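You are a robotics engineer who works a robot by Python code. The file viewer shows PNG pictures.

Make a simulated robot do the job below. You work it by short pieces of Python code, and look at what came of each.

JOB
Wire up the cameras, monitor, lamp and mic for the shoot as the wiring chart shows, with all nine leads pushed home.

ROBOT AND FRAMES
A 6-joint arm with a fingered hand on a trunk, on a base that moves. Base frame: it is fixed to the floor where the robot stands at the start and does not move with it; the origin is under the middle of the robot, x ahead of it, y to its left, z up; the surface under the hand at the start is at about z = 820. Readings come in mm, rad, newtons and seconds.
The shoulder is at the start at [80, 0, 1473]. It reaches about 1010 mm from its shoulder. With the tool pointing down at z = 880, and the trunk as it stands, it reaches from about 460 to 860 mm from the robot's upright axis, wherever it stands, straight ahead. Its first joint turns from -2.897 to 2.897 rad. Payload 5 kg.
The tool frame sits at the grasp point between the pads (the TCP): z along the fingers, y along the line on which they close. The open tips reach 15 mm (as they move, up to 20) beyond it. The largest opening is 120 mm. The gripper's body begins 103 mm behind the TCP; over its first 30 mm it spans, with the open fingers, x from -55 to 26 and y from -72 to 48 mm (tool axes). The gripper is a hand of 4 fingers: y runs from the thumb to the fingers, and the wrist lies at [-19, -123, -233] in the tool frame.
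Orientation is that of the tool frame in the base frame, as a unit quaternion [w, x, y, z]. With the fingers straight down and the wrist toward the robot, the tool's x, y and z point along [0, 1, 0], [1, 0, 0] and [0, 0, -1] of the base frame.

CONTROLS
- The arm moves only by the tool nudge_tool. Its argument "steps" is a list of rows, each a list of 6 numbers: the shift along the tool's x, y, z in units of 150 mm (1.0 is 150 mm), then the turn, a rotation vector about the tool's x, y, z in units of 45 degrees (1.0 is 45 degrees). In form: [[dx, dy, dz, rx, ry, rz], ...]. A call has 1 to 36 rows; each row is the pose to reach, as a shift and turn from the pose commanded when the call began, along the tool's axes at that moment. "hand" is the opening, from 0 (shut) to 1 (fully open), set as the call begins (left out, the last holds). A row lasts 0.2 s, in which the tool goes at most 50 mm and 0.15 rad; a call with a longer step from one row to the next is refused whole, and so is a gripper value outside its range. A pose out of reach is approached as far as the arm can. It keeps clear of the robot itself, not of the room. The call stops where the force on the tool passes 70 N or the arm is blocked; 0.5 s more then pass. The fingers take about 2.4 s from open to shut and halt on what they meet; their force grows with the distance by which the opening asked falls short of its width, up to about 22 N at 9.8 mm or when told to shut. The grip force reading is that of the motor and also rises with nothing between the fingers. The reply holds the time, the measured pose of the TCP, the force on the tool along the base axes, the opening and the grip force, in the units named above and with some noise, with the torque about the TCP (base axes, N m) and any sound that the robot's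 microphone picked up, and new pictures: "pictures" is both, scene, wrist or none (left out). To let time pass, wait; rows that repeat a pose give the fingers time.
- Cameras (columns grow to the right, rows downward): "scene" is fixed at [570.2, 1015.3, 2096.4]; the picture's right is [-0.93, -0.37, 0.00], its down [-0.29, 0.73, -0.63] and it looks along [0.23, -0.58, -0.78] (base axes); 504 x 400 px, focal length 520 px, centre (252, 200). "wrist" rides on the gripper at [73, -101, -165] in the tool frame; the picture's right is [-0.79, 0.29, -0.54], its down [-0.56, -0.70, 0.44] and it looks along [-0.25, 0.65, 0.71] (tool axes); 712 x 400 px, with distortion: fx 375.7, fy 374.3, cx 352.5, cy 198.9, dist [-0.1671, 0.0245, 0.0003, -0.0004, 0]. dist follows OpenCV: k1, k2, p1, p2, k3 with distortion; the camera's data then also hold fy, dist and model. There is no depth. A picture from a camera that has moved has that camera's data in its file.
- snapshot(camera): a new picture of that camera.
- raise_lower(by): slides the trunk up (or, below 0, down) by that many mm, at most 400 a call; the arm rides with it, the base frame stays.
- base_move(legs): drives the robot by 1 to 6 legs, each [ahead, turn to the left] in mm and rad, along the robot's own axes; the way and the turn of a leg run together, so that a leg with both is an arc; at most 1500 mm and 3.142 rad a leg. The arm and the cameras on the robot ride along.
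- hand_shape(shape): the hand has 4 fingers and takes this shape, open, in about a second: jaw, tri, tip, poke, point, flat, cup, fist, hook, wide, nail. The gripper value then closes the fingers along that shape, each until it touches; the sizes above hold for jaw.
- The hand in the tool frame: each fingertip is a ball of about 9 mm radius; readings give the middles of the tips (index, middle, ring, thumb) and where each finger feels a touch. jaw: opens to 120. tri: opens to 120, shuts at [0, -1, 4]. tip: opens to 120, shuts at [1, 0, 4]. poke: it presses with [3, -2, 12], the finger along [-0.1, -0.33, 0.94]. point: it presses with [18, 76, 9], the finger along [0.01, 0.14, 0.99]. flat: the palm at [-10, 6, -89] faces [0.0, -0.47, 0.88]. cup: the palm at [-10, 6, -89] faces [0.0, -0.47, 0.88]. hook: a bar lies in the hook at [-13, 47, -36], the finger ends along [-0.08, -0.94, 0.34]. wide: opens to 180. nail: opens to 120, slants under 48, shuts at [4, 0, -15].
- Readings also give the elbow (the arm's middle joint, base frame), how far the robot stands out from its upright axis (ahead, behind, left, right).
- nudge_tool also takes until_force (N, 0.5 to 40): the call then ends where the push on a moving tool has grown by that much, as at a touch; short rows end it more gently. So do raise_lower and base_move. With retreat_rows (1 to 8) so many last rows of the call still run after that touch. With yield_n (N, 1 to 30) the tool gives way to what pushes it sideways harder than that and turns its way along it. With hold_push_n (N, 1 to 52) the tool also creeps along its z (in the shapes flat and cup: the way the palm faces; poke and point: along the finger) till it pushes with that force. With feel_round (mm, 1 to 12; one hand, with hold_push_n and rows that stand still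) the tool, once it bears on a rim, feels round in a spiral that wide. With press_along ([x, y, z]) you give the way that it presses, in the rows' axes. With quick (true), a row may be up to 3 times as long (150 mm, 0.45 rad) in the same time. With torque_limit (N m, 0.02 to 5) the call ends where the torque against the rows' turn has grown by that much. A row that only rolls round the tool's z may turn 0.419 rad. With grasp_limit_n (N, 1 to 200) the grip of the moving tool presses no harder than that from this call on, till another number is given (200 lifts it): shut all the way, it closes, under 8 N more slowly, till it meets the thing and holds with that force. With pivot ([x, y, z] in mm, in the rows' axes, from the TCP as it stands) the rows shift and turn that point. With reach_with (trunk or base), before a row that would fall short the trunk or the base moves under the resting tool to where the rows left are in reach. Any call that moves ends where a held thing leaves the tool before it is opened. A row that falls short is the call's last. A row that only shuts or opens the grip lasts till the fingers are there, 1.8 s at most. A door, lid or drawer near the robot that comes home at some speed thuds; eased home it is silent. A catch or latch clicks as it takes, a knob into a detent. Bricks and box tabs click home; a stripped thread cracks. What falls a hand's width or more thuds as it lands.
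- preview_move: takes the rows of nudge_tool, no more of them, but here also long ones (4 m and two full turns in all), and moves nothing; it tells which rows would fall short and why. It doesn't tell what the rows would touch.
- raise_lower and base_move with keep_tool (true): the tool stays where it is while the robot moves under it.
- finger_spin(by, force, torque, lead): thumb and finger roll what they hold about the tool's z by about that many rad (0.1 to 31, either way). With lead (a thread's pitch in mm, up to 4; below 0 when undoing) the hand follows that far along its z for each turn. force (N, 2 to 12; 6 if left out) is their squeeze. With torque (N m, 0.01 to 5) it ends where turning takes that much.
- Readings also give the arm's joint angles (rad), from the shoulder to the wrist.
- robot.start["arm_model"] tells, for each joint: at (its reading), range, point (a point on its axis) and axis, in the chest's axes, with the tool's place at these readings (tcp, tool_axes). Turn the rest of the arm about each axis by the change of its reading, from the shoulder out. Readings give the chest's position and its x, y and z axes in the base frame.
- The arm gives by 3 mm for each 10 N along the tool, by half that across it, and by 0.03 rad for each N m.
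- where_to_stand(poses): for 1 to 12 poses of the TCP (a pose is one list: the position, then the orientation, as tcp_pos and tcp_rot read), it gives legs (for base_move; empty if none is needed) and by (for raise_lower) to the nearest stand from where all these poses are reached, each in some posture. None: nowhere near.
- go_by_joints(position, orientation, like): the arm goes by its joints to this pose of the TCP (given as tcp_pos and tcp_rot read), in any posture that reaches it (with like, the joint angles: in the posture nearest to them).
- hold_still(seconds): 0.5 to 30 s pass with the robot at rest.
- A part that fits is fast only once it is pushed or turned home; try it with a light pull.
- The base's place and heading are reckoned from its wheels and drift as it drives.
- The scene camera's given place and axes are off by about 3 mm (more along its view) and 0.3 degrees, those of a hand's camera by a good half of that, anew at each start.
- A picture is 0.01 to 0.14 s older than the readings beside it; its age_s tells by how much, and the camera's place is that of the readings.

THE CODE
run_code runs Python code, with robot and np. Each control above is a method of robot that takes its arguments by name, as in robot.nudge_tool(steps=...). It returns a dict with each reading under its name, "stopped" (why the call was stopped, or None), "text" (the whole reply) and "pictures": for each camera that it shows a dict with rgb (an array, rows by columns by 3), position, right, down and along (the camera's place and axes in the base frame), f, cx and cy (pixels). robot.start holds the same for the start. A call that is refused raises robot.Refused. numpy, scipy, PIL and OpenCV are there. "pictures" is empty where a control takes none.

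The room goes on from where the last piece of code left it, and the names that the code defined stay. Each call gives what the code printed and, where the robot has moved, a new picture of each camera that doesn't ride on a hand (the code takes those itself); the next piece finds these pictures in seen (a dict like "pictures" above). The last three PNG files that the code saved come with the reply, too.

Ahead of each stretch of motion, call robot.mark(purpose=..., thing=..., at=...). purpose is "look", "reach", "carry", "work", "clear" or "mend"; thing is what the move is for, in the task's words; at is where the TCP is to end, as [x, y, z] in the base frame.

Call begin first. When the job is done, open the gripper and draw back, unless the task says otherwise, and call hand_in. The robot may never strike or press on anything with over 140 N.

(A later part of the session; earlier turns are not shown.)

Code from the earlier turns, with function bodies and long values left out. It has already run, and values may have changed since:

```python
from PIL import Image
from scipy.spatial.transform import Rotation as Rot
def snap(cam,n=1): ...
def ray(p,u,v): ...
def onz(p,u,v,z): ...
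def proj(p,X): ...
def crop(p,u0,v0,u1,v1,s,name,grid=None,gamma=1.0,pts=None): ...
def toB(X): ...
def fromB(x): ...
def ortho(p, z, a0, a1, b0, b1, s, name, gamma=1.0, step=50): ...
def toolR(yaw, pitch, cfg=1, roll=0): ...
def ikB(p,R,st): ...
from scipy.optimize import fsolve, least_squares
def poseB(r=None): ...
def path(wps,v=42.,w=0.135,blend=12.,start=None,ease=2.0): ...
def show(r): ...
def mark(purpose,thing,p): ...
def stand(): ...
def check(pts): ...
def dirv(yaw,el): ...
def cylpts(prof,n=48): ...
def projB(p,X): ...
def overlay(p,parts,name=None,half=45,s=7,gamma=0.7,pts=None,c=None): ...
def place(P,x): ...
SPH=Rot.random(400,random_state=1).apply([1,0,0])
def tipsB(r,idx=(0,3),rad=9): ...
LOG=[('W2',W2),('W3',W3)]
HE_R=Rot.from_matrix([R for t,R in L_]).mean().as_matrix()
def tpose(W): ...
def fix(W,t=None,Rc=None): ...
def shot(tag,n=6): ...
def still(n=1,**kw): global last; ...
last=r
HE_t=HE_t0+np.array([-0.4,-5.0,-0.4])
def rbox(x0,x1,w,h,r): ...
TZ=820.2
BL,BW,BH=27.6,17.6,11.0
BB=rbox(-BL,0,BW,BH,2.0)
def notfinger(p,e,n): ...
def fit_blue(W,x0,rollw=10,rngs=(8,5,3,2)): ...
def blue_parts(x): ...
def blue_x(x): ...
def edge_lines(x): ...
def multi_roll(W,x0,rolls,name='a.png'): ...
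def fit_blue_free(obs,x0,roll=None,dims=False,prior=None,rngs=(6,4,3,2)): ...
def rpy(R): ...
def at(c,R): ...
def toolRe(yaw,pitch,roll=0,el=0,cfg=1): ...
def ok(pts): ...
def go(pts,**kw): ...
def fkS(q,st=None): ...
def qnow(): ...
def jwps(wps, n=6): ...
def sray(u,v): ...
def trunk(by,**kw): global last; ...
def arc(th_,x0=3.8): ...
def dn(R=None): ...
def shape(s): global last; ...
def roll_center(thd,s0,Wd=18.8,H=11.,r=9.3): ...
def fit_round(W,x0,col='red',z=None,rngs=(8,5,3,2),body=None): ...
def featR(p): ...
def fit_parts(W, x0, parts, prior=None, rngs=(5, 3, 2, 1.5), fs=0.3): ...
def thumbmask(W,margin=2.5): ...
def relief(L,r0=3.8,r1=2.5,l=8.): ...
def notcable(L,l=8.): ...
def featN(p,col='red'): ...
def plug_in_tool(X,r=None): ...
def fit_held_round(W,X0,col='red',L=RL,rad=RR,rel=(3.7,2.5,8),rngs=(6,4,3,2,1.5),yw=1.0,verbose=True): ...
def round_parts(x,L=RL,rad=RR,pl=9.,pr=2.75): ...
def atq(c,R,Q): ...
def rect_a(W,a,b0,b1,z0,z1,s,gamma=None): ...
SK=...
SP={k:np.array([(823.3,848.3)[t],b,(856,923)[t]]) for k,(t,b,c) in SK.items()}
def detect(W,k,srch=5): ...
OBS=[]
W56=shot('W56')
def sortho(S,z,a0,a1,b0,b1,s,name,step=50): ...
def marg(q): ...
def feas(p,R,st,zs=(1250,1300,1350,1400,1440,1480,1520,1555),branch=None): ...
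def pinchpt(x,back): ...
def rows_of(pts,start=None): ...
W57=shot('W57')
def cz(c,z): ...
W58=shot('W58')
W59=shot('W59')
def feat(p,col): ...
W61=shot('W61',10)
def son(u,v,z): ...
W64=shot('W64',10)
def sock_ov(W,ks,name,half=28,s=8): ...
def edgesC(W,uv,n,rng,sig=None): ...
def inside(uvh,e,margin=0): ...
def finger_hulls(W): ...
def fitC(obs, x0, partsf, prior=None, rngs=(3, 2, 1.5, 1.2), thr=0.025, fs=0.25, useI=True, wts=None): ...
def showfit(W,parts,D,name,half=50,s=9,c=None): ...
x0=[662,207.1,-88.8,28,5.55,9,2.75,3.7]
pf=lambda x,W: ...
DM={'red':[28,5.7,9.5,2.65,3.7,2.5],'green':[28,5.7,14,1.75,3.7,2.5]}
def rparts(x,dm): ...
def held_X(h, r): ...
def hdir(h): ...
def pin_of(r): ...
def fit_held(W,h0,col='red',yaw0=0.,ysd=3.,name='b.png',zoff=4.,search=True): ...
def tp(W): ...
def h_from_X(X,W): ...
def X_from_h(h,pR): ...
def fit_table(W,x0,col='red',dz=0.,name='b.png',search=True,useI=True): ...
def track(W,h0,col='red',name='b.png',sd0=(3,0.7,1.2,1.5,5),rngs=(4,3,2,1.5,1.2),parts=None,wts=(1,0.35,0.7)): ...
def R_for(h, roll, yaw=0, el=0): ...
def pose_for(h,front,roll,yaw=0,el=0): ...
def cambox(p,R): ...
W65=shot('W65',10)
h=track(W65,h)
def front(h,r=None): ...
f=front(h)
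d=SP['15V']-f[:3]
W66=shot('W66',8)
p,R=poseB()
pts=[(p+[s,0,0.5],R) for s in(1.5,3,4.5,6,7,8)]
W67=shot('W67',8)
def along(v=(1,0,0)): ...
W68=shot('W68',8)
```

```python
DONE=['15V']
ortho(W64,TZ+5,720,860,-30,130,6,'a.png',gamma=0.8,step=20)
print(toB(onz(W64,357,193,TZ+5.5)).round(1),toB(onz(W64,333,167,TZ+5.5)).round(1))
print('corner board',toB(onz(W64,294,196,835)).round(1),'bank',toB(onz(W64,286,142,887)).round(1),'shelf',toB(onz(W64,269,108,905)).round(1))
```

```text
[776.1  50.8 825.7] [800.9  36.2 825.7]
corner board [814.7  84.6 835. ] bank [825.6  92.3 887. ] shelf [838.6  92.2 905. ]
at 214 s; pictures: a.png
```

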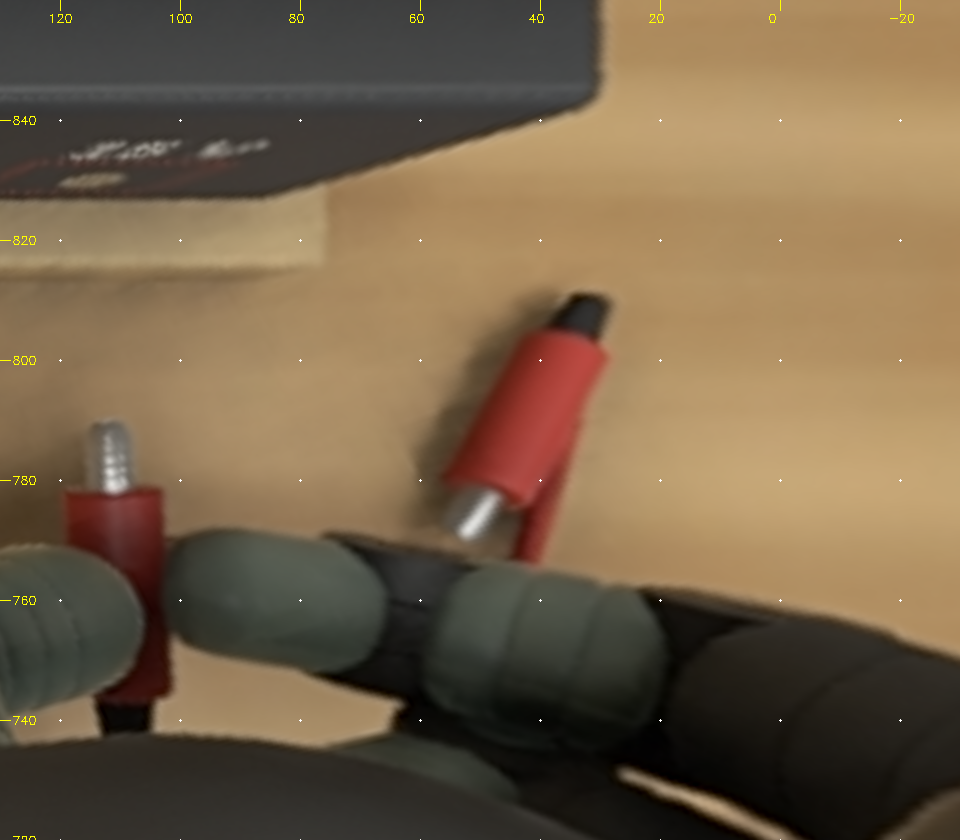

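```python
def ray_tool(W,u,v):
    p,R=tp(W); o,d=ray(W,u,v); return R.T@(toB(o)-p),R.T@toB(d)
def on_x(W,u,v,x):
    o,d=ray_tool(W,u,v); return (o+d*(x-o[0])/d[0]).round(1)
Wt=dict(LOG)['W45']; print(Wt['r']['fingertips'])
crop(Wt,300,140,460,330,6,'a.png',gamma=0.6,grid=10)
for k in('MON_VID','GC_VID','BC_VID'):
    R=toolR(0,38,1,90); p=SP[k]-[22,0,0]-R@np.array([1,-1,4.]); print(k,[q.round(2) for q in ikB(p,R,stand())])
R=toolR(102,38,1); print([q.round(2) for q in ikB(np.array([627,315,828.]),R,stand())])
```

```text
[[1.1, 19.0, 4.7], [-12.1, -4.2, -56.2], [-33.3, -7.8, -64.5], [-0.7, -20.6, 4.6]]
MON_VID [array([ 0.71,  0.5 ,  0.89,  0.93, -1.46,  1.43]), array([ 0.71,  0.5 ,  0.89, -2.21,  1.46, -1.72])]
GC_VID [array([ 0.58,  0.34,  1.14,  0.93, -1.42,  1.58]), array([ 0.58,  0.34,  1.14, -2.21,  1.42, -1.56])]
BC_VID [array([ 0.26,  0.17,  1.38,  0.88, -1.21,  1.84]), array([ 0.26,  0.17,  1.38, -2.26,  1.21, -1.3 ])]
[array([ 0.87,  0.24,  1.16,  0.88, -1.58, -0.88]), array([ 0.87,  0.24,  1.16, -2.27,  1.58,  2.26])]
at 214 s; pictures: a.png
```

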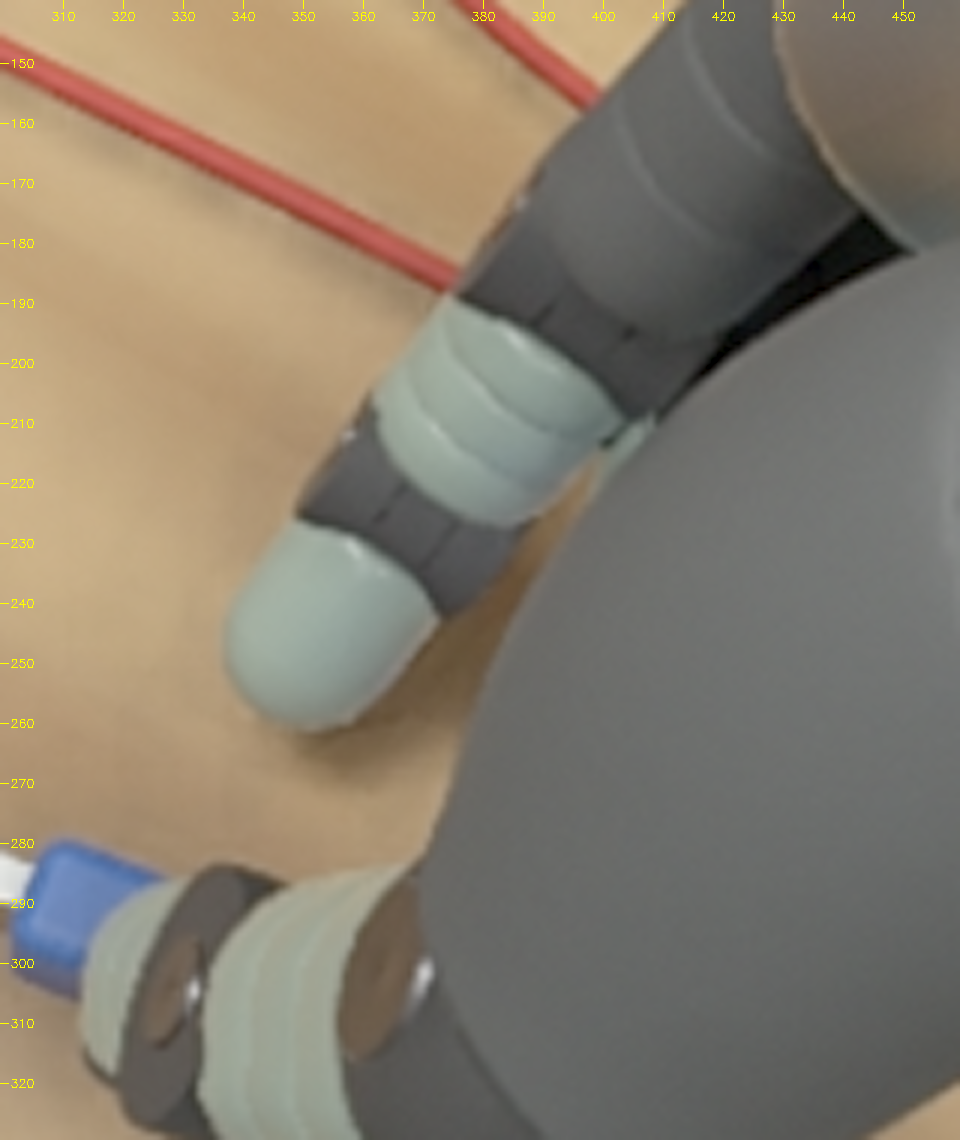

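```python
def run(pts,off=None,**kw):
    global last
    p,R=poseB(); rows=rows_of(pts,start=(p+(0 if off is None else np.array(off,float)),R))
    r=robot.nudge_tool(steps=rows,**kw); last=r; show(r); return r
def go(pts,off=None,**kw):
    p,R=poseB(); t=robot.preview_move(steps=rows_of(pts,start=(p+(0 if off is None else np.array(off,float)),R)))['text'].split('\n')[0]
    if 'every row is in reach' not in t: print('PREVIEW',t); check(pts); raise RuntimeError('not in reach')
    return run(pts,off,**kw)
def loadoff():
    F=toB(last['contact_force']); return np.array([-F[0]/1.7,0,0])
PT=np.array([1,-1,4.])
p,R=poseB(); p0=p-[1,0,0]
mark('clear','red lead plug in power bank 15 V',p0+[-40,0,45])
Rg=toolR(104,38); tgt=atq([632,300,895],Rg,PT)
pts=[(p0,R)]*3+path([(p0-R[:,2]*16,R),(p0+[-45,5,50],toolR(5,18,1,12)),atq([680,235,915],toolR(60,28),PT),tgt],v=32,w=0.13,blend=14,start=(p0,R))
check(pts)
go(pts,off=loadoff(),hand=23/120)
W69=shot('W69',6); crop(W69,0,0,712,400,2,'a.png',grid=50,gamma=0.8)
S=snap('scene',8); crop(S,260,110,440,270,6.5,'b.png',grid=20,gamma=0.9)
```

```text
n 21 qmin [ 0.56  0.07  0.9  -0.21 -1.73 -0.76] qmax [ 0.9   0.58  1.72  0.88 -1.16  1.3 ] nan 0 maxstep 0.22
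t 218.4 p [629.3 297.2 900.9] F [-0.3  0.1  0.3] w 24.0 gf 0.1 stop None
at 218 s; pictures: scene, a.png, b.png
```

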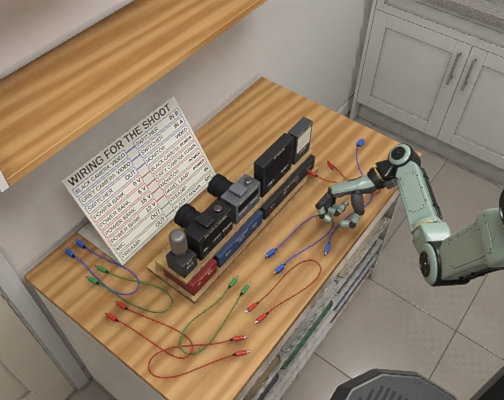

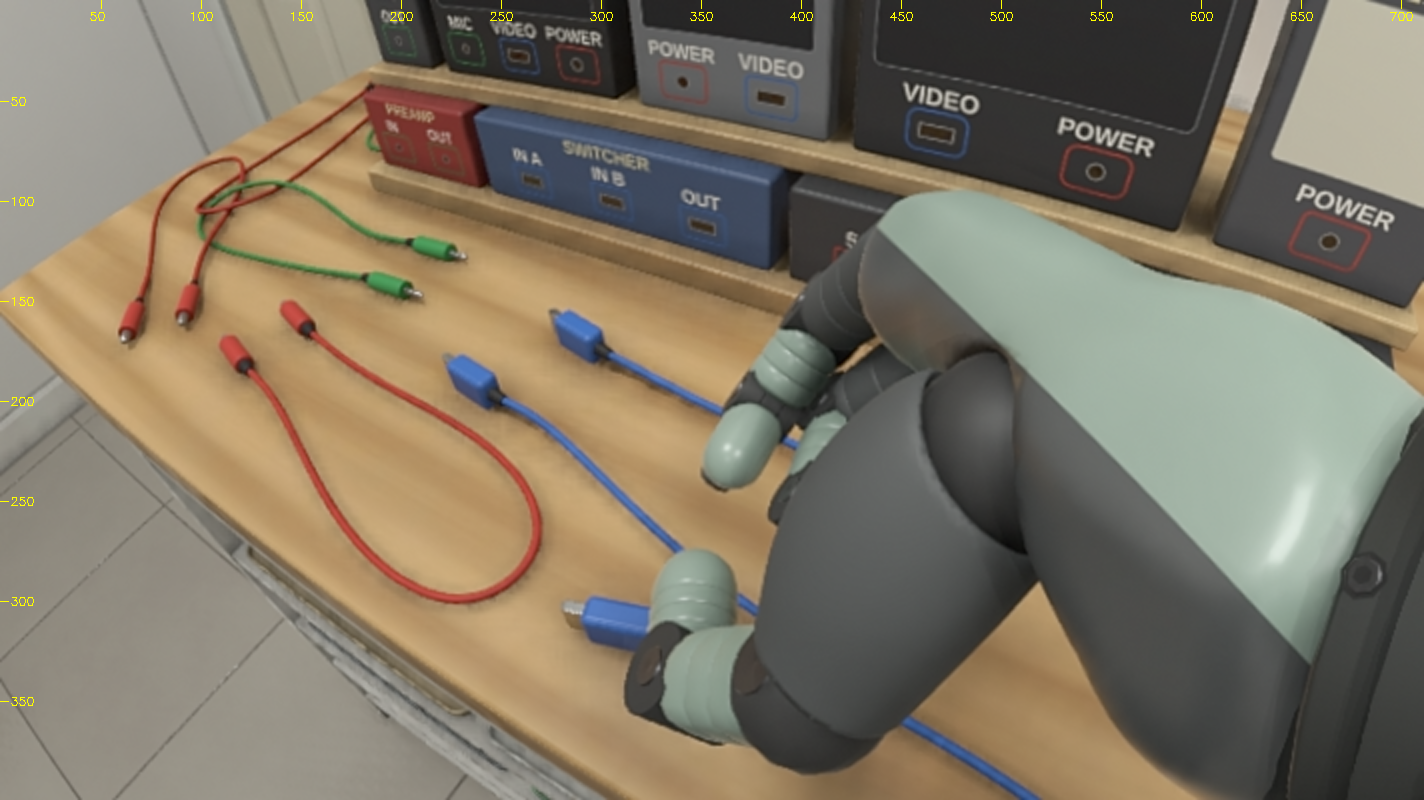

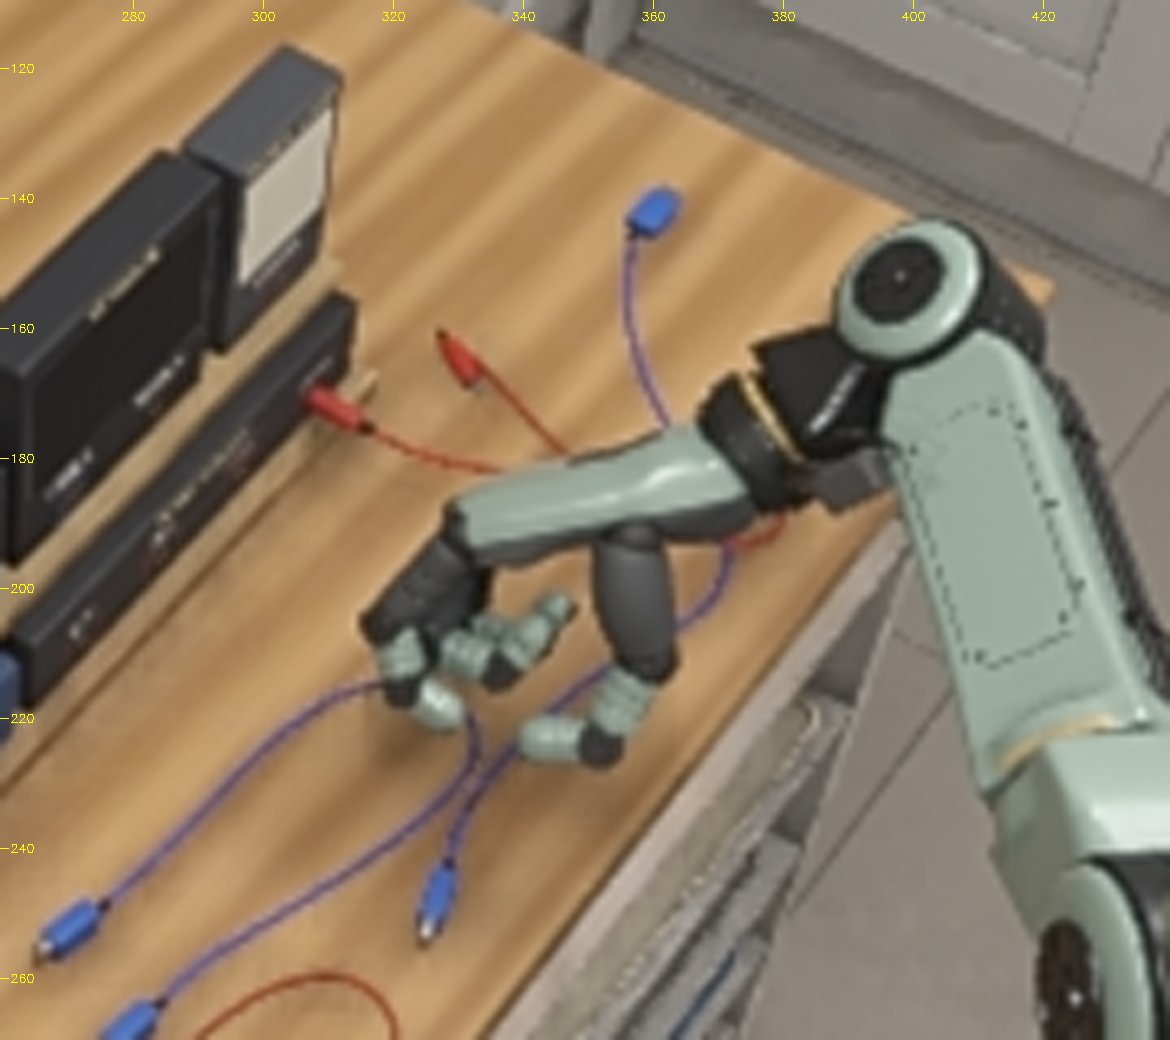

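```python
print(type(OBS),OBS[0] if isinstance(OBS,list) else list(OBS.items())[0])
for t,W in LOG:
    if t in('W64','W65','W69','W56b','W57','W62'):
        for k in SP:
            if k in DONE: continue
            d=detect(W,k)
            if d and d['score']>0.5: print(t,k,d['d'].round(1),round(d['score'],2),round(d['amp'],2),round(d['cos'],2),round(d['dist']))
print([(t,tuple(W['r']['robot x, y, heading'])) for t,W in LOG if 'robot x, y, heading' in W['r']][::4])
```

```text
<class 'list'> ('W3', {'position': array([693.814, 314.721, 989.977]), 'right': array([ 0.197, -0.268,  0.943]), 'down': array([-0.919, -0.385,  0.083]), 'along': array([ 0.341, -0.883, -0.322]), 'f': 375.7, 'cx': 352.5, 'cy': 198.9, 'fy': 374.3, 'dist': array([-0.167,  0.025,  0.   , -0.   ,  0.   ]), 'model': 'radial', 'age_s': 0.037, 'rgb': array([[[148, 119,  79],
        [145, 116,  76],
        [142, 113,  74],
        ...,
        [ 56,  39,  21],
        [ 60,  41,  22],
        [ 62,  41,  23]],

       [[149, 119,  79],
        [147, 118,  78],
        [145, 116,  77],
        ...,
        [ 58,  40,  22],
        [ 61,  41,  22],
        [ 62,  42,  23]],

       [[151, 121,  80],
        [151, 121,  80],
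        [149, 120,  80],
        ...,
        [ 58,  39,  21],
        [ 62,  42,  23],
        [ 64,  43,  23]],

       ...,

       [[136, 131, 119],
        [133, 128, 117],
        [133, 129, 118],
        ...,
        [ 24,  21,  16],
        [ 23,  20,  16],
        [ 23,  20,  15]],

       [[135, 130, 119],
        [133, 128, 117],
        [131, 126, 115],
        ...,
        [ 22,  20,  15],
        [ 22,  19,  15],
        [ 21,  18,  14]],

       [[133, 128, 117],
        [133, 128, 117],
        [128, 123, 112],
        ...,
        [ 20,  18,  14],
        [ 20,  18,  14],
        [ 20,  18,  14]]], shape=(400, 712, 3), dtype=uint8), 'f32': array([[[148.   , 118.667,  79.   ],
        [145.167, 116.167,  76.333],
        [141.833, 112.5  ,  74.167],
        ...,
        [ 56.333,  39.   ,  21.333],
        [ 59.5  ,  40.5  ,  21.833],
        [ 61.5  ,  41.333,  22.667]],

       [[148.5  , 119.167,  79.167],
        [147.167, 118.   ,  78.   ],
        [145.167, 116.   ,  77.167],
        ...,
        [ 57.5  ,  39.5  ,  21.5  ],
        [ 60.667,  41.333,  22.333],
        [ 62.167,  41.667,  22.667]],

       [[150.833, 121.167,  80.333],
        [150.833, 120.833,  80.333],
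        [149.167, 119.833,  79.667],
        ...,
        [ 57.667,  39.   ,  20.833],
        [ 61.833,  41.667,  22.833],
        [ 63.667,  42.667,  23.333]],

       ...,

       [[135.5  , 130.833, 119.333],
        [132.667, 128.167, 116.833],
        [133.167, 128.667, 117.5  ],
        ...,
        [ 23.5  ,  20.833,  16.167],
        [ 23.167,  20.333,  15.667],
        [ 22.667,  19.833,  15.167]],

       [[134.667, 129.833, 118.5  ],
        [133.167, 128.333, 117.167],
        [130.833, 126.167, 115.   ],
        ...,
        [ 22.167,  19.667,  15.167],
        [ 21.5  ,  19.333,  15.   ],
        [ 21.   ,  18.333,  14.   ]],

       [[133.333, 128.167, 117.333],
        [132.833, 128.167, 117.333],
        [128.   , 123.167, 112.   ],
        ...,
        [ 20.333,  18.   ,  13.667],
        [ 20.167,  17.833,  13.833],
        [ 20.333,  18.   ,  13.667]]], shape=(400, 712, 3), dtype=float32), 'r': {'stopped': None, 'text': "clock: 13.7\ntcp_pos: [727.0, 117.6, 925.2]\ntcp_rot: [0.214, 0.768, 0.511, -0.32]\ncontact_force: [-0.1, -0.2, -0.9]\nft_torque: [-0.04, 0.0, 0.0]\nwidth: 27.0\nfinger_force: 0.1\nshape: tip\nfingertips: [[1.5, 23.2, 4.6], [-10.6, -4.0, -55.1], [-32.0, -8.0, -64.6], [0.0, -24.2, 3.6]]\njoint angles: [0.038, -0.106, 0.0, 1.902, -0.766, -1.173, -0.075]\nelbow: [344.2, 392.6, 1063.1]\njoints allow a turn about the tool's z of: [1.745, -1.745]\ntrunk travel left (down, up): [-752.0, 88.0]\nrobot x, y, heading: [270.6, 409.6, -0.23]\nstands out: [574.0, 296.0, 338.0, 338.0]\nchest position: [269.4, 411.1, 1473.4]\nchest axes: [[0.9741, -0.2262, 0.0], [0.2262, 0.9741, 0.0001], [0.0, -0.0001, 1.0]]", 'clock': 13.7, 'tcp_pos': [727.0, 117.6, 925.2], 'tcp_rot': [0.214, 0.768, 0.511, -0.32], 'contact_force': [-0.1, -0.2, -0.9], 'ft_torque': [-0.04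, 0.0, 0.0], 'width': 27.0, 'finger_force': 0.1, 'shape': 'tip', 'fingertips': [[1.5, 23.2, 4.6], [-10.6, -4.0, -55.1], [-32.0, -8.0, -64.6], [0.0, -24.2, 3.6]], 'joint angles': [0.038, -0.106, 0.0, 1.902, -0.766, -1.173, -0.075], 'elbow': [344.2, 392.6, 1063.1], "joints allow a turn about the tool's z of": [1.745, -1.745], 'trunk travel left (down, up)': [-752.0, 88.0], 'robot x, y, heading': [270.6, 409.6, -0.23], 'stands out': [574.0, 296.0, 338.0, 338.0], 'chest position': [269.4, 411.1, 1473.4], 'chest axes': [[0.9741, -0.2262, 0.0], [0.2262, 0.9741, 0.0001], [0.0, -0.0001, 1.0]], 'pictures': {}}, 'tp': (array([727. , 117.6, 925.2]), array([[ 0.273,  0.923, -0.272],
       [ 0.649, -0.385, -0.656],
       [-0.71 ,  0.003, -0.704]])), 'given': (array([699.2, 313.4, 988.7]), array([[ 0.196, -0.919,  0.341],
       [-0.268, -0.385, -0.883],
       [ 0.943,  0.082, -0.322]]))}, '5V', {'uv': array([317.022,  83.513]), 'score': np.float64(0.8997738361358643), 'amp': np.float32(0.09380774), 'd': array([ 0.   , -1.586, -0.03 ]), 'cos': np.float64(0.7491164877043713), 'dist': np.float64(320.51902885828673)})
W56b PRE_IN [ 0.  -0.7 -0.3] 0.53 0.03 0.55 619
W56b PRE_OUT [ 0.  -0.4  0.1] 0.56 0.04 0.59 580
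W56b IN_A [ 0.  -0.2 -0. ] 0.81 0.07 0.65 522
W56b MIC_OUT [ 0.  -0.9 -0.6] 0.66 0.04 0.58 626
W56b BC_MIC [ 0.  -0.5 -0.4] 0.64 0.08 0.64 575
W56b BC_VID [ 0.  -0.2 -0.3] 0.82 0.11 0.67 541
W56b MON_PWR [ 0.  -0.3  0.3] 0.71 0.14 0.97 376
W64 12V [ 0.  -0.4 -0.7] 0.74 0.08 0.21 188
W64 LAMP [ 0.  -0.3 -0.6] 0.81 0.11 0.39 163
W69 PRE_IN [0.  0.9 1.4] 0.69 0.03 0.51 563
W69 PRE_OUT [0.  1.9 1.1] 0.55 0.03 0.55 527
W69 IN_A [0.  1.6 1.3] 0.64 0.05 0.61 475
W69 IN_B [0.  1.7 1.3] 0.7 0.06 0.66 438
W69 SW_OUT [0.  1.7 1.3] 0.81 0.07 0.71 407
W69 MIC_OUT [0. 1. 1.] 0.53 0.05 0.56 554
W69 BC_MIC [0.  1.1 1. ] 0.78 0.09 0.62 505
W69 BC_VID [0.  1.6 1. ] 0.8 0.12 0.66 474
W69 BC_PWR [0.  0.5 1.1] 0.83 0.11 0.7 446
W69 GC_PWR [ 0.  -0.2  1.2] 0.89 0.08 0.77 406
W69 GC_VID [0.  0.5 1.1] 0.88 0.1 0.82 382
W69 MON_VID [0.  1.2 1.3] 0.95 0.16 0.88 356
W69 MON_PWR [0.  0.9 1.4] 0.9 0.14 0.9 348
W69 LAMP [0.  0.4 1.4] 0.92 0.1 0.87 359
[('W3', (270.6, 409.6, -0.23)), ('W7', (270.6, 409.6, -0.23)), ('W11', (270.6, 409.6, -0.23)), ('W15', (270.6, 409.6, -0.23)), ('W19', (270.6, 409.6, -0.23)), ('W23', (270.5, 409.6, -0.23)), ('W27', (270.6, 409.6, -0.23)), ('W30', (270.6, 409.6, -0.23)), ('W34', (270.6, 409.6, -0.23)), ('W38', (270.6, 409.6, -0.23)), ('W42', (270.6, 409.6, -0.23)), ('W46', (270.6, 409.6, -0.23)), ('W50', (270.6, 409.6, -0.23)), ('W54', (270.6, 409.6, -0.23)), ('W57', (270.6, 409.6, -0.23)), ('W60b', (270.6, 409.6, -0.23)), ('W64', (270.6, 409.6, -0.23)), ('W68', (270.5, 409.6, -0.23))]
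at 218 s; pictures: none, as the robot has not moved
```

```python
OB=[(t,W,k,d) for t,W,k,d in OBS if d['score']>0.6]
for t,W in LOG:
    if t in('W64','W69','W56b'):
        for k in SP:
            if k in DONE: continue
            d=detect(W,k)
            if d and d['score']>0.6: OB.append((t,W,k,d))
KS=list(SP); TG=sorted(set(o[0] for o in OB)); print(len(OB),len(TG))
def projcam(W,o,M,X):
    V=dict(position=o,right=M[:,0],down=M[:,1],along=M[:,2],f=W['f'],fy=W['fy'],cx=W['cx'],cy=W['cy'],dist=W['dist'],model=W['model']); return proj(V,fromB(X))
def sockpos(x,k):
    i=KS.index(k); up=SK[k][0]; b=x[i]; return np.array([x[18+up]+x[22]*(b-400)/1000,b,x[20+up]+x[23]*(b-400)/1000])
def res(x):
    r=[]; t=HE_t+x[24:27]; Rc=Rot.from_rotvec(x[27:30]*1e-3).as_matrix()@HE_R
    for j,tg in enumerate(TG):
        os_=[o for o in OB if o[0]==tg]; W=os_[0][1]; p,R=tpose(W); n=x[30+6*j:36+6*j]
        p=p+n[:3]; R=Rot.from_rotvec(n[3:]*1e-3).as_matrix()@R
        uv=projcam(W,p+R@t,R@Rc,np.array([sockpos(x,o[2]) for o in os_]))
        r.append(((uv-np.array([o[3]['uv'] for o in os_]))/0.2).ravel()); r.append(n/np.array([.5,.5,.5,1.5,1.5,1.5]))
    r.append(x[24:27]/2); r.append(x[27:30]/4); r.append((x[:18]-x0[:18])/5)
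    return np.concatenate(r)
x0=np.r_[[SP[k][1] for k in KS],823.3,848.3,855.8,923.3,0,0,np.zeros(6+6*len(TG))]
s=least_squares(res,x0,loss='soft_l1',f_scale=1.5); xb=s.x; sd=np.sqrt(np.diag(np.linalg.pinv(s.jac.T@s.jac)))
print('rms',np.median(np.abs(s.fun)))
for k in KS: print(k,sockpos(xb,k).round(1),sd[KS.index(k)].round(1),sum(o[2]==k for o in OB))
print(xb[18:30].round(2),sd[18:30].round(2)); print(np.round(xb[30:].reshape(-1,6).std(0),2))
```

```text
166 52
rms 0.21065717957256425
PRE_IN [823.9 657.4 856.8] 0.9 2
PRE_OUT [823.8 609.5 856.8] 0.8 3
IN_A [823.7 533.7 856.7] 0.5 9
IN_B [823.6 473.6 856.7] 0.4 10
SW_OUT [823.5 413.5 856.7] 0.3 22
5V [823.4 324.3 856.6] 0.2 30
9V [823.3 260.2 856.6] 0.2 14
12V [823.2 196.  856.6] 0.3 10
15V [823.1 131.8 856.6] 0.5 1
MIC_OUT [848.9 655.9 923.9] 1.0 1
BC_MIC [848.8 592.1 923.9] 0.7 2
BC_VID [848.8 548.2 923.8] 0.6 3
BC_PWR [848.7 504.4 923.8] 0.6 3
GC_PWR [848.6 435.5 923.8] 0.4 2
GC_VID [848.5 385.4 923.8] 0.3 3
MON_VID [848.4 303.2 923.7] 0.2 16
MON_PWR [848.3 233.1 923.7] 0.3 28
LAMP [848.1 135.8 923.7] 0.4 7
[823.52 848.54 856.67 923.77   1.55   0.42   0.21   0.18  -1.89   2.24   2.9    4.28] [0.37 0.4  0.21 0.22 1.3  1.04 0.41 0.34 0.39 0.9  1.08 1.16]
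[0.45 0.43 0.42 0.44 0.52 0.52]
at 218 s; pictures: none, as the robot has not moved
```

```python
HE_old=(HE_t.copy(),HE_R.copy()); SP_old={k:v.copy() for k,v in SP.items()}
HE_t=HE_t+xb[24:27]; HE_R=Rot.from_rotvec(xb[27:30]*1e-3).as_matrix()@HE_R
for k in KS: SP[k]=sockpos(xb,k)
for t,W in LOG: fix(W)
for W in(W56,W57,W58): fit_table(W,(662.5,207,-89),search=False,name=None)
X59=fit_table(W59,(664,207,-86),dz=0.5,search=False,name=None); h0=h_from_X(X59,W59); print(h0.round(1))
for W in (W61,W65): hh=track(W,h0,name=None)
for W in(W65,W66,W67,W68): print(X_from_h(hh,tp(W)).round(1),toB(W['r']['contact_force']).round(1))
print(SP['15V'])
ims=[overlay(W,tipsB(W['r'],rad=1)[:1]+[tipsB(W['r'],rad=8)[0],tipsB(W['r'],rad=9.6)[1]],None,half=50,s=7,c=np.array([355,260])) for W in(W69,W57)]
Image.fromarray(np.hstack(ims)).save('a.png')
```

```text
table [662.2 208.5 825.7 -89.7   0. ] res 0.08 n 146
table [662.8 206.9 825.7 -89.8   0. ] res 0.09 n 91
table [661.5 207.5 825.7 -88.8   0. ] res 0.19 n 146
table [664.5 207.8 826.2 -84.4   0. ] res 0.16 n 86
[17.3 -2.5 -6.8 -3.8 16. ]
held [17.3 -2.8 -6.1 -3.8 15.6] res 0.1 | back 15.1 axis-pin [-1.4  0.2  5.1] | bench [665.4 208.  853.2 -84.4   0.4]
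held [17.3 -3.3 -5.8 -3.8 16.2] res 0.11 | back 16.2 axis-pin [-1.5 -0.4  5. ] | bench [811.5 133.9 858.3  -0.3  -0.9]
[811.5 133.9 858.3  -0.3  -0.9] [ 0.1 -0.3 -0.1]
[819.1 133.9 856.   -0.3  -0.8] [-0.6 -0.7  0.6]
[821.5 131.6 856.2  -0.4  -0.9] [-8.8 -0.4  0. ]
[826.5 133.  854.2  -0.4  -1.1] [-14.2   0.8   1.8]
[823.101 131.753 856.553]
at 218 s; pictures: a.png
```

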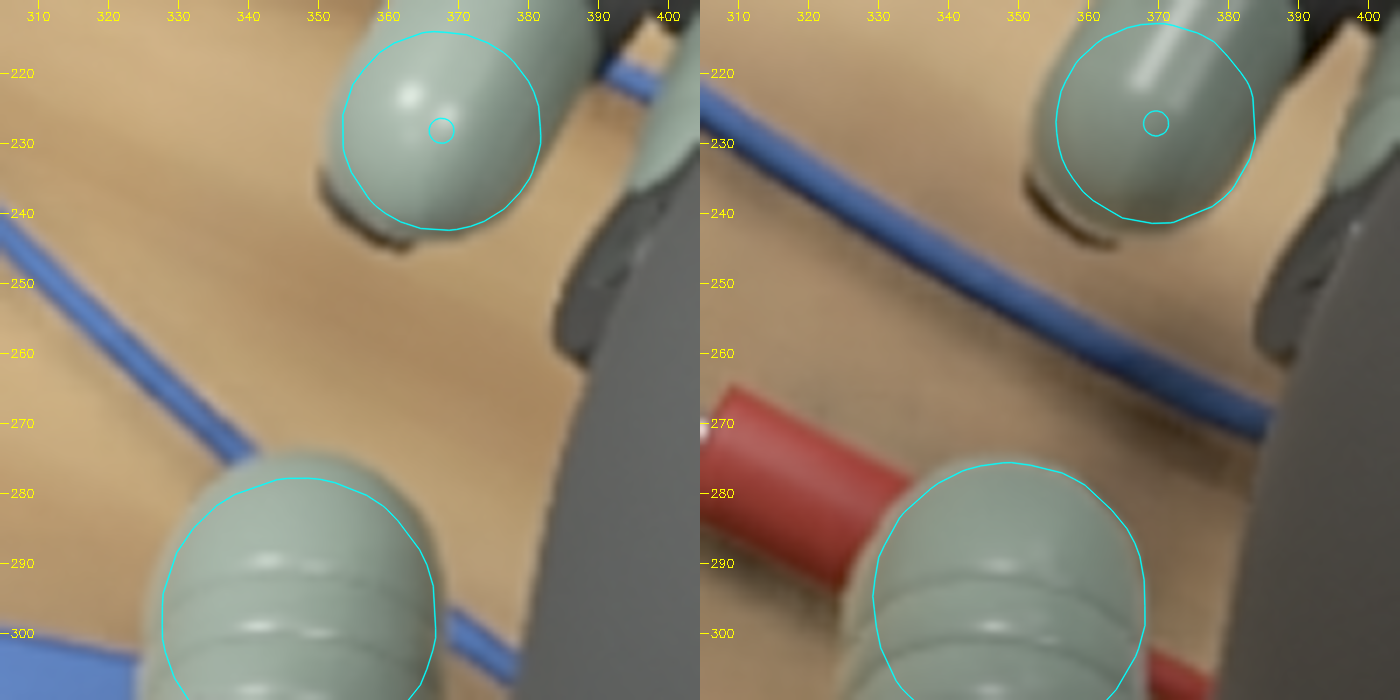

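```python
for i in range(3):
    r=robot.snapshot(camera='wrist'); print([k for k in r],r.get('tcp_pos'),r['pictures']['wrist']['position'])
print(BW,BH,BB.min(0),BB.max(0))
xb3=fit_blue(W69,(622,345,105,90)); overlay(W69,blue_parts(blue_x(xb3)),'a.png',half=40,s=10)
```

```text
['stopped', 'text', 'taken', 'pictures'] None [ 583.2   76.6 1073.5]
['stopped', 'text', 'taken', 'pictures'] None [ 583.2   76.6 1073.5]
['stopped', 'text', 'taken', 'pictures'] None [ 583.2   76.6 1073.5]
17.6 11.0 [-27.6  -8.8  -5.5] [0.  8.8 5.5]
[619.353 344.297 106.801  92.09 ] 0.11 71
at 218 s; pictures: a.png
```

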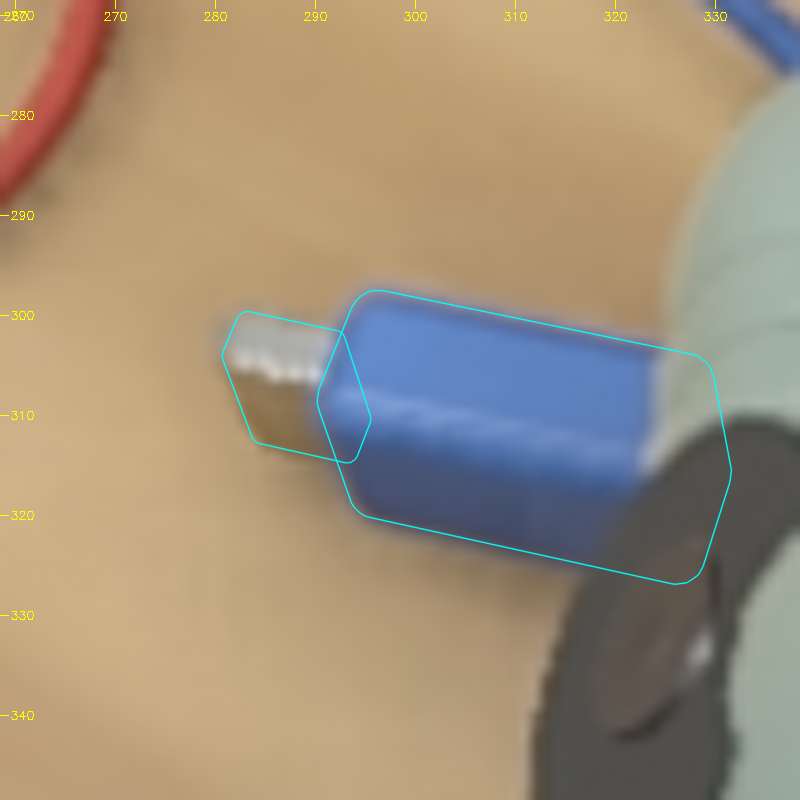

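```python
c=np.array([xb3[0],xb3[1],0])-21.5*dirv(xb3[2],0); Rg=toolR(xb3[2],40); PT=np.array([0.5,-0.8,4.2])
mark('reach','blue lead plug',atq(cz(c,830.5),Rg,PT)[0])
shape('tip')
pts=path([atq(cz(c+[2,-8,0],875),Rg,PT),atq(cz(c,849),Rg,PT)],v=7,blend=14)
go(pts,hand=24/120,grasp_limit_n=12)
print(last['fingertips'])
W70=shot('W70',6); xb3=fit_blue(W70,xb3); overlay(W70,blue_parts(blue_x(xb3))+tipsB(last),'a.png',half=60,s=7)
```

```text
t 219.3 p [629.3 297.2 900.7] F [0.3 0.6 0.3] w 111.5 gf 0.1 stop None
t 221.9 p [630.  321.2 848.6] F [0.2 0.3 0.8] w 24.3 gf 0.0 stop None
[[2.1, 15.0, 3.0], [-10.7, -4.1, -57.7], [-33.7, -7.3, -67.4], [0.6, -18.0, 2.5]]
[620.042 342.834 107.039  90.35 ] 0.11 77
at 222 s; pictures: scene, a.png
```

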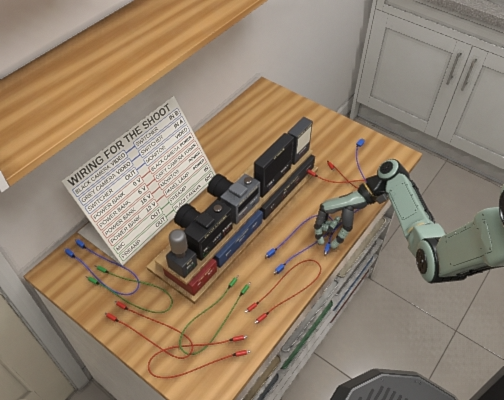

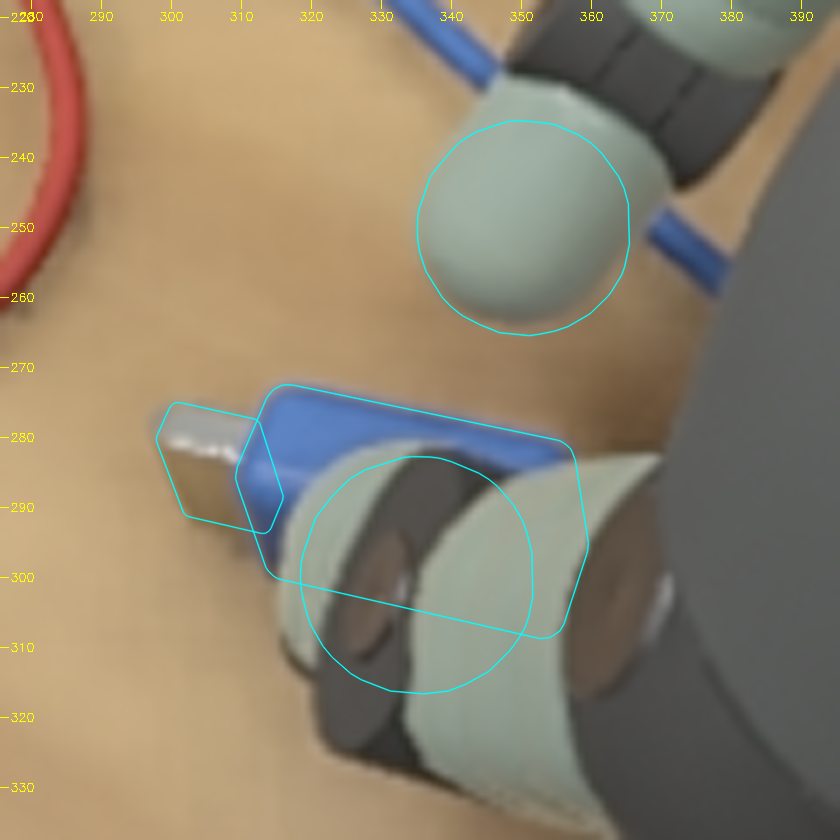

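```python
p,R=poseB(); pin=p+R@pin_of(last); c=np.array([xb3[0],xb3[1],0])-21.5*dirv(xb3[2],0); print(pin,c,pin_of(last))
pts=path([atq(cz(c,842),Rg,PT),atq(cz(c,830),Rg,PT)],v=4,blend=6)
go(pts,hand=28/120,until_force=2.5)
p,R=poseB(); print((p+R@pin_of(last)).round(1),last['fingertips'])
W71=shot('W71',6); overlay(W71,blue_parts(blue_x(xb3))+tipsB(last),'a.png',half=60,s=7)
```

```text
[628.527 323.633 847.362] [626.342 322.277   0.   ] [ 1.35 -0.7   2.75]
t 223.2 p [628.1 317.7 835.5] F [0.8 0.1 1.8] w 28.4 gf 0.1 stop None
   | touch: [-, -, -, [-6.6, -25.4, 13.3]]
[627.5 320.5 832.7] [[0.8, 23.5, 5.5], [-11.4, -3.9, -55.8], [-33.0, -9.5, -65.9], [-0.1, -24.6, 2.4]]
at 223 s; pictures: scene, a.png
```

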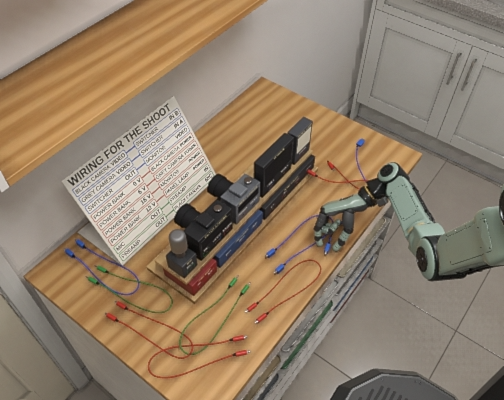

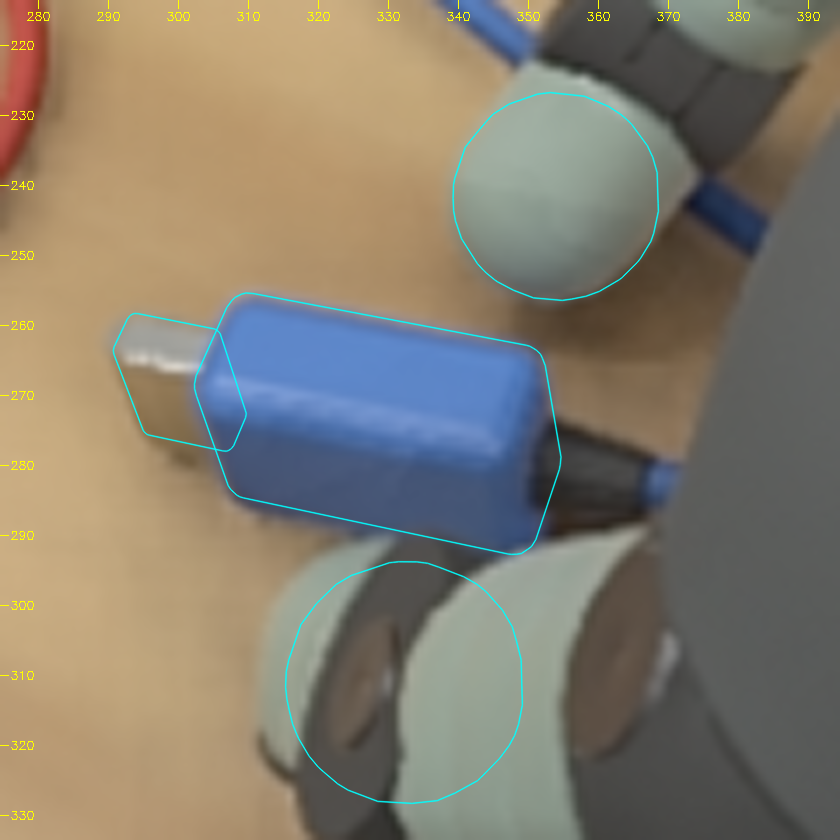

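```python
def finger_hulls(W):
    r=W['r']; p,R=poseB(r); ft=np.array(r['fingertips']); nail=r['shape']=='nail'; c=ft[3]
    if nail: P=np.concatenate([c+10.3*SPH,c+np.array([0,-0.95,-0.3])*22+11*SPH])
    else: P=np.concatenate([c+10.3*SPH,c+np.array([1,-0.62,-0.78])*np.array([1,22,22])+11*SPH,c+np.array([0,-20,-45])+11.5*SPH])
    T=projB(W,p+P@R.T); I=projB(W,p+R@ft[0]+8.3*SPH)
    palm=np.array([[381,300],[386,262],[395,228],[420,190],[700,190],[700,399],[381,399]],float) if nail else np.array([[369,300],[376,262],[390,228],[420,190],[700,190],[700,399],[369,399]],float)
    return T,I,palm
def bparts(X,dm):
    L,w,hh,r,tl,tw,th=dm
    return [place(rbox(-L,0,w,hh,r),X),place(rbox(0,tl,tw,th,0.6),X),place(cylpts([(-L,4.3),(-L-9,2.9)],24),X)]
DM['blue']=[28,18.8,11,2,8.5,13,4.5]
x0=np.r_[xb3[:3],90,DM['blue']]
pf=lambda x,W:bparts([x[0],x[1],TZ-0.1+x[5]/2,x[2],0,x[3]],x[4:])
x,e,D,sd=fitC([W71],x0,pf,prior=lambda x:np.r_[(x[3]-90)/1.5,(x[4:]-x0[4:])/0.7],wts=(1,.6,.3)); print(x.round(1),sd.round(1),e); showfit(W71,pf(x,W71),D,'a.png',s=10)
p,R=poseB()
go([(p+1.5*dirv(107,0)+[-1,0,0],R)]*3,hand=0,grasp_limit_n=14)
print(last['fingertips'])
W72=shot('W72',8); overlay(W72,pf(x,W72)+tipsB(last),'b.png',half=60,s=7)
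```

```text
[619.2 341.9 106.9  90.1  27.1  18.8  11.3   2.2   8.5  13.    4.7] [0.1 0.2 0.4 0.8 0.3 0.3 0.4 0.4 0.2 0.4 0.4] 0.10707931566521703
t 224.2 p [627.1 319.  835.3] F [-0.9 -1.4  4.5] w 6.6 gf 2.7 stop None
   | mean force: [-1.22, -0.72, 3.26]
   | touch: [[1.8, 4.2, 6.5], -, -, [-4.4, -16.6, 11.4]]
[[2.4, 11.0, 5.7], [-12.4, -4.2, -55.4], [-33.0, -9.5, -65.9], [0.5, -16.7, 3.0]]
at 224 s; pictures: scene, a.png, b.png
```

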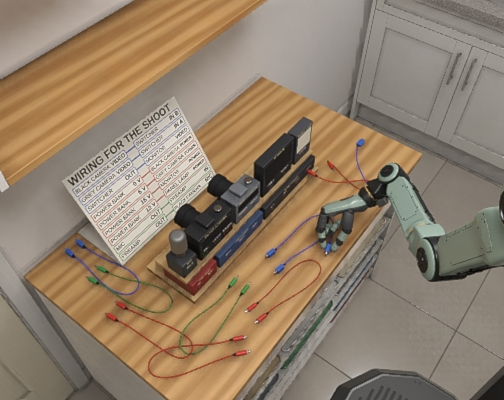

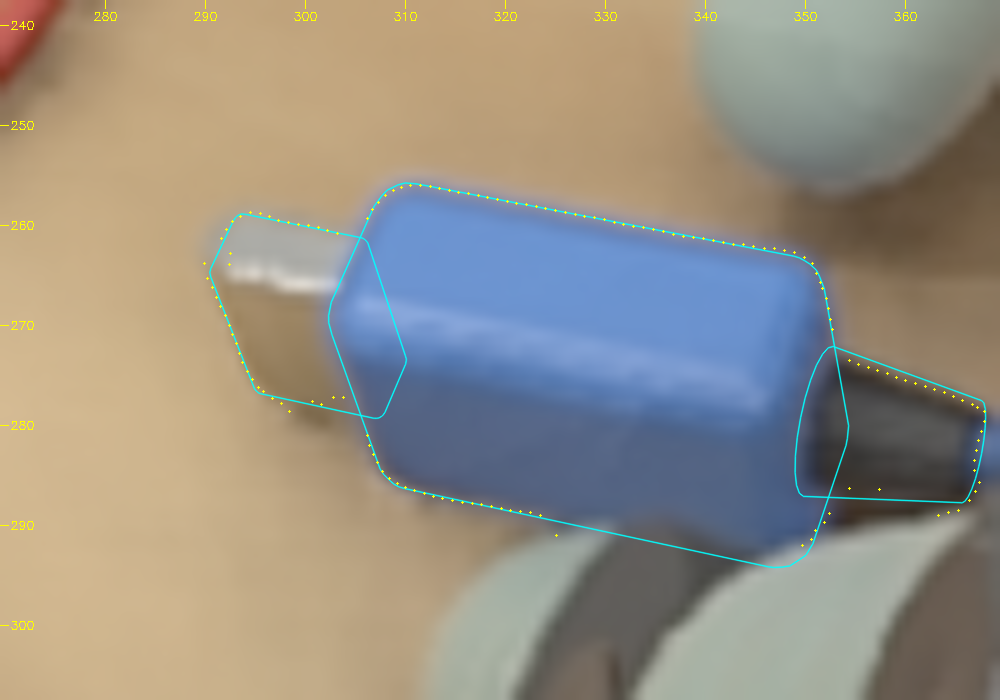

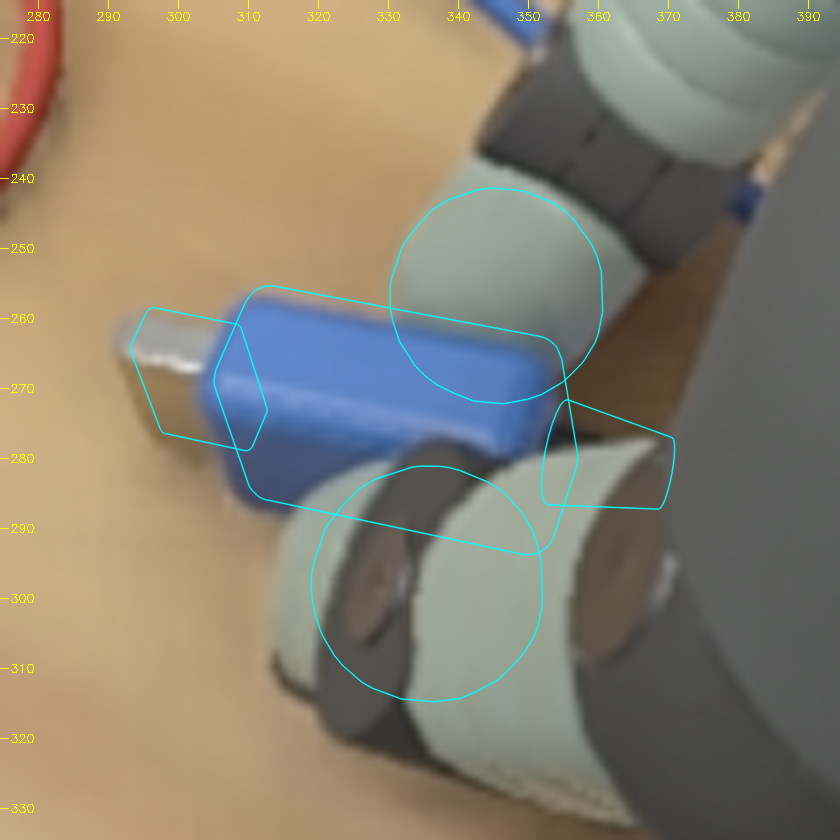

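```python
DM['blue']=[27.3,18.8,11.2,2.2,8.5,13,4.7]
p,R=poseB()
go([(p+[0,0,1.2],R)]*3,hand=0,grasp_limit_n=14)
print(last['fingertips'])
W73=shot('W73',10)
pf=lambda x,W:bparts([x[0],x[1],TZ+9.3+x[4],x[2],x[5],x[3]],DM['blue'])
x,e,D,sd=fitC([W73],np.r_[619.5,342,107,90,0,0],pf,prior=lambda x:np.r_[(x[3]-90)/4,x[4]/0.4,x[5]/1.0],wts=(1,.6,.3)); print(x.round(1),sd.round(1),e); showfit(W73,pf(x,W73),D,'a.png',s=10);
```

```text
t 225.3 p [626.1 318.7 835.4] F [0.1 0.2 1.1] w 5.9 gf 6.5 stop None
   | mean force: [-0.23, -0.23, 0.34]
   | touch: [[2.1, 3.7, 4.3], -, -, [0.3, -8.8, 4.8]]
[[1.9, 10.4, 5.9], [-11.2, -3.8, -66.7], [-33.1, -6.5, -74.6], [1.0, -15.7, 2.3]]
[619.6 341.2 104.2  88.6  -0.   -0. ] [0.3 0.4 1.  2.8 0.2 0.5] 0.10375007713733239
at 225 s; pictures: scene, a.png
```

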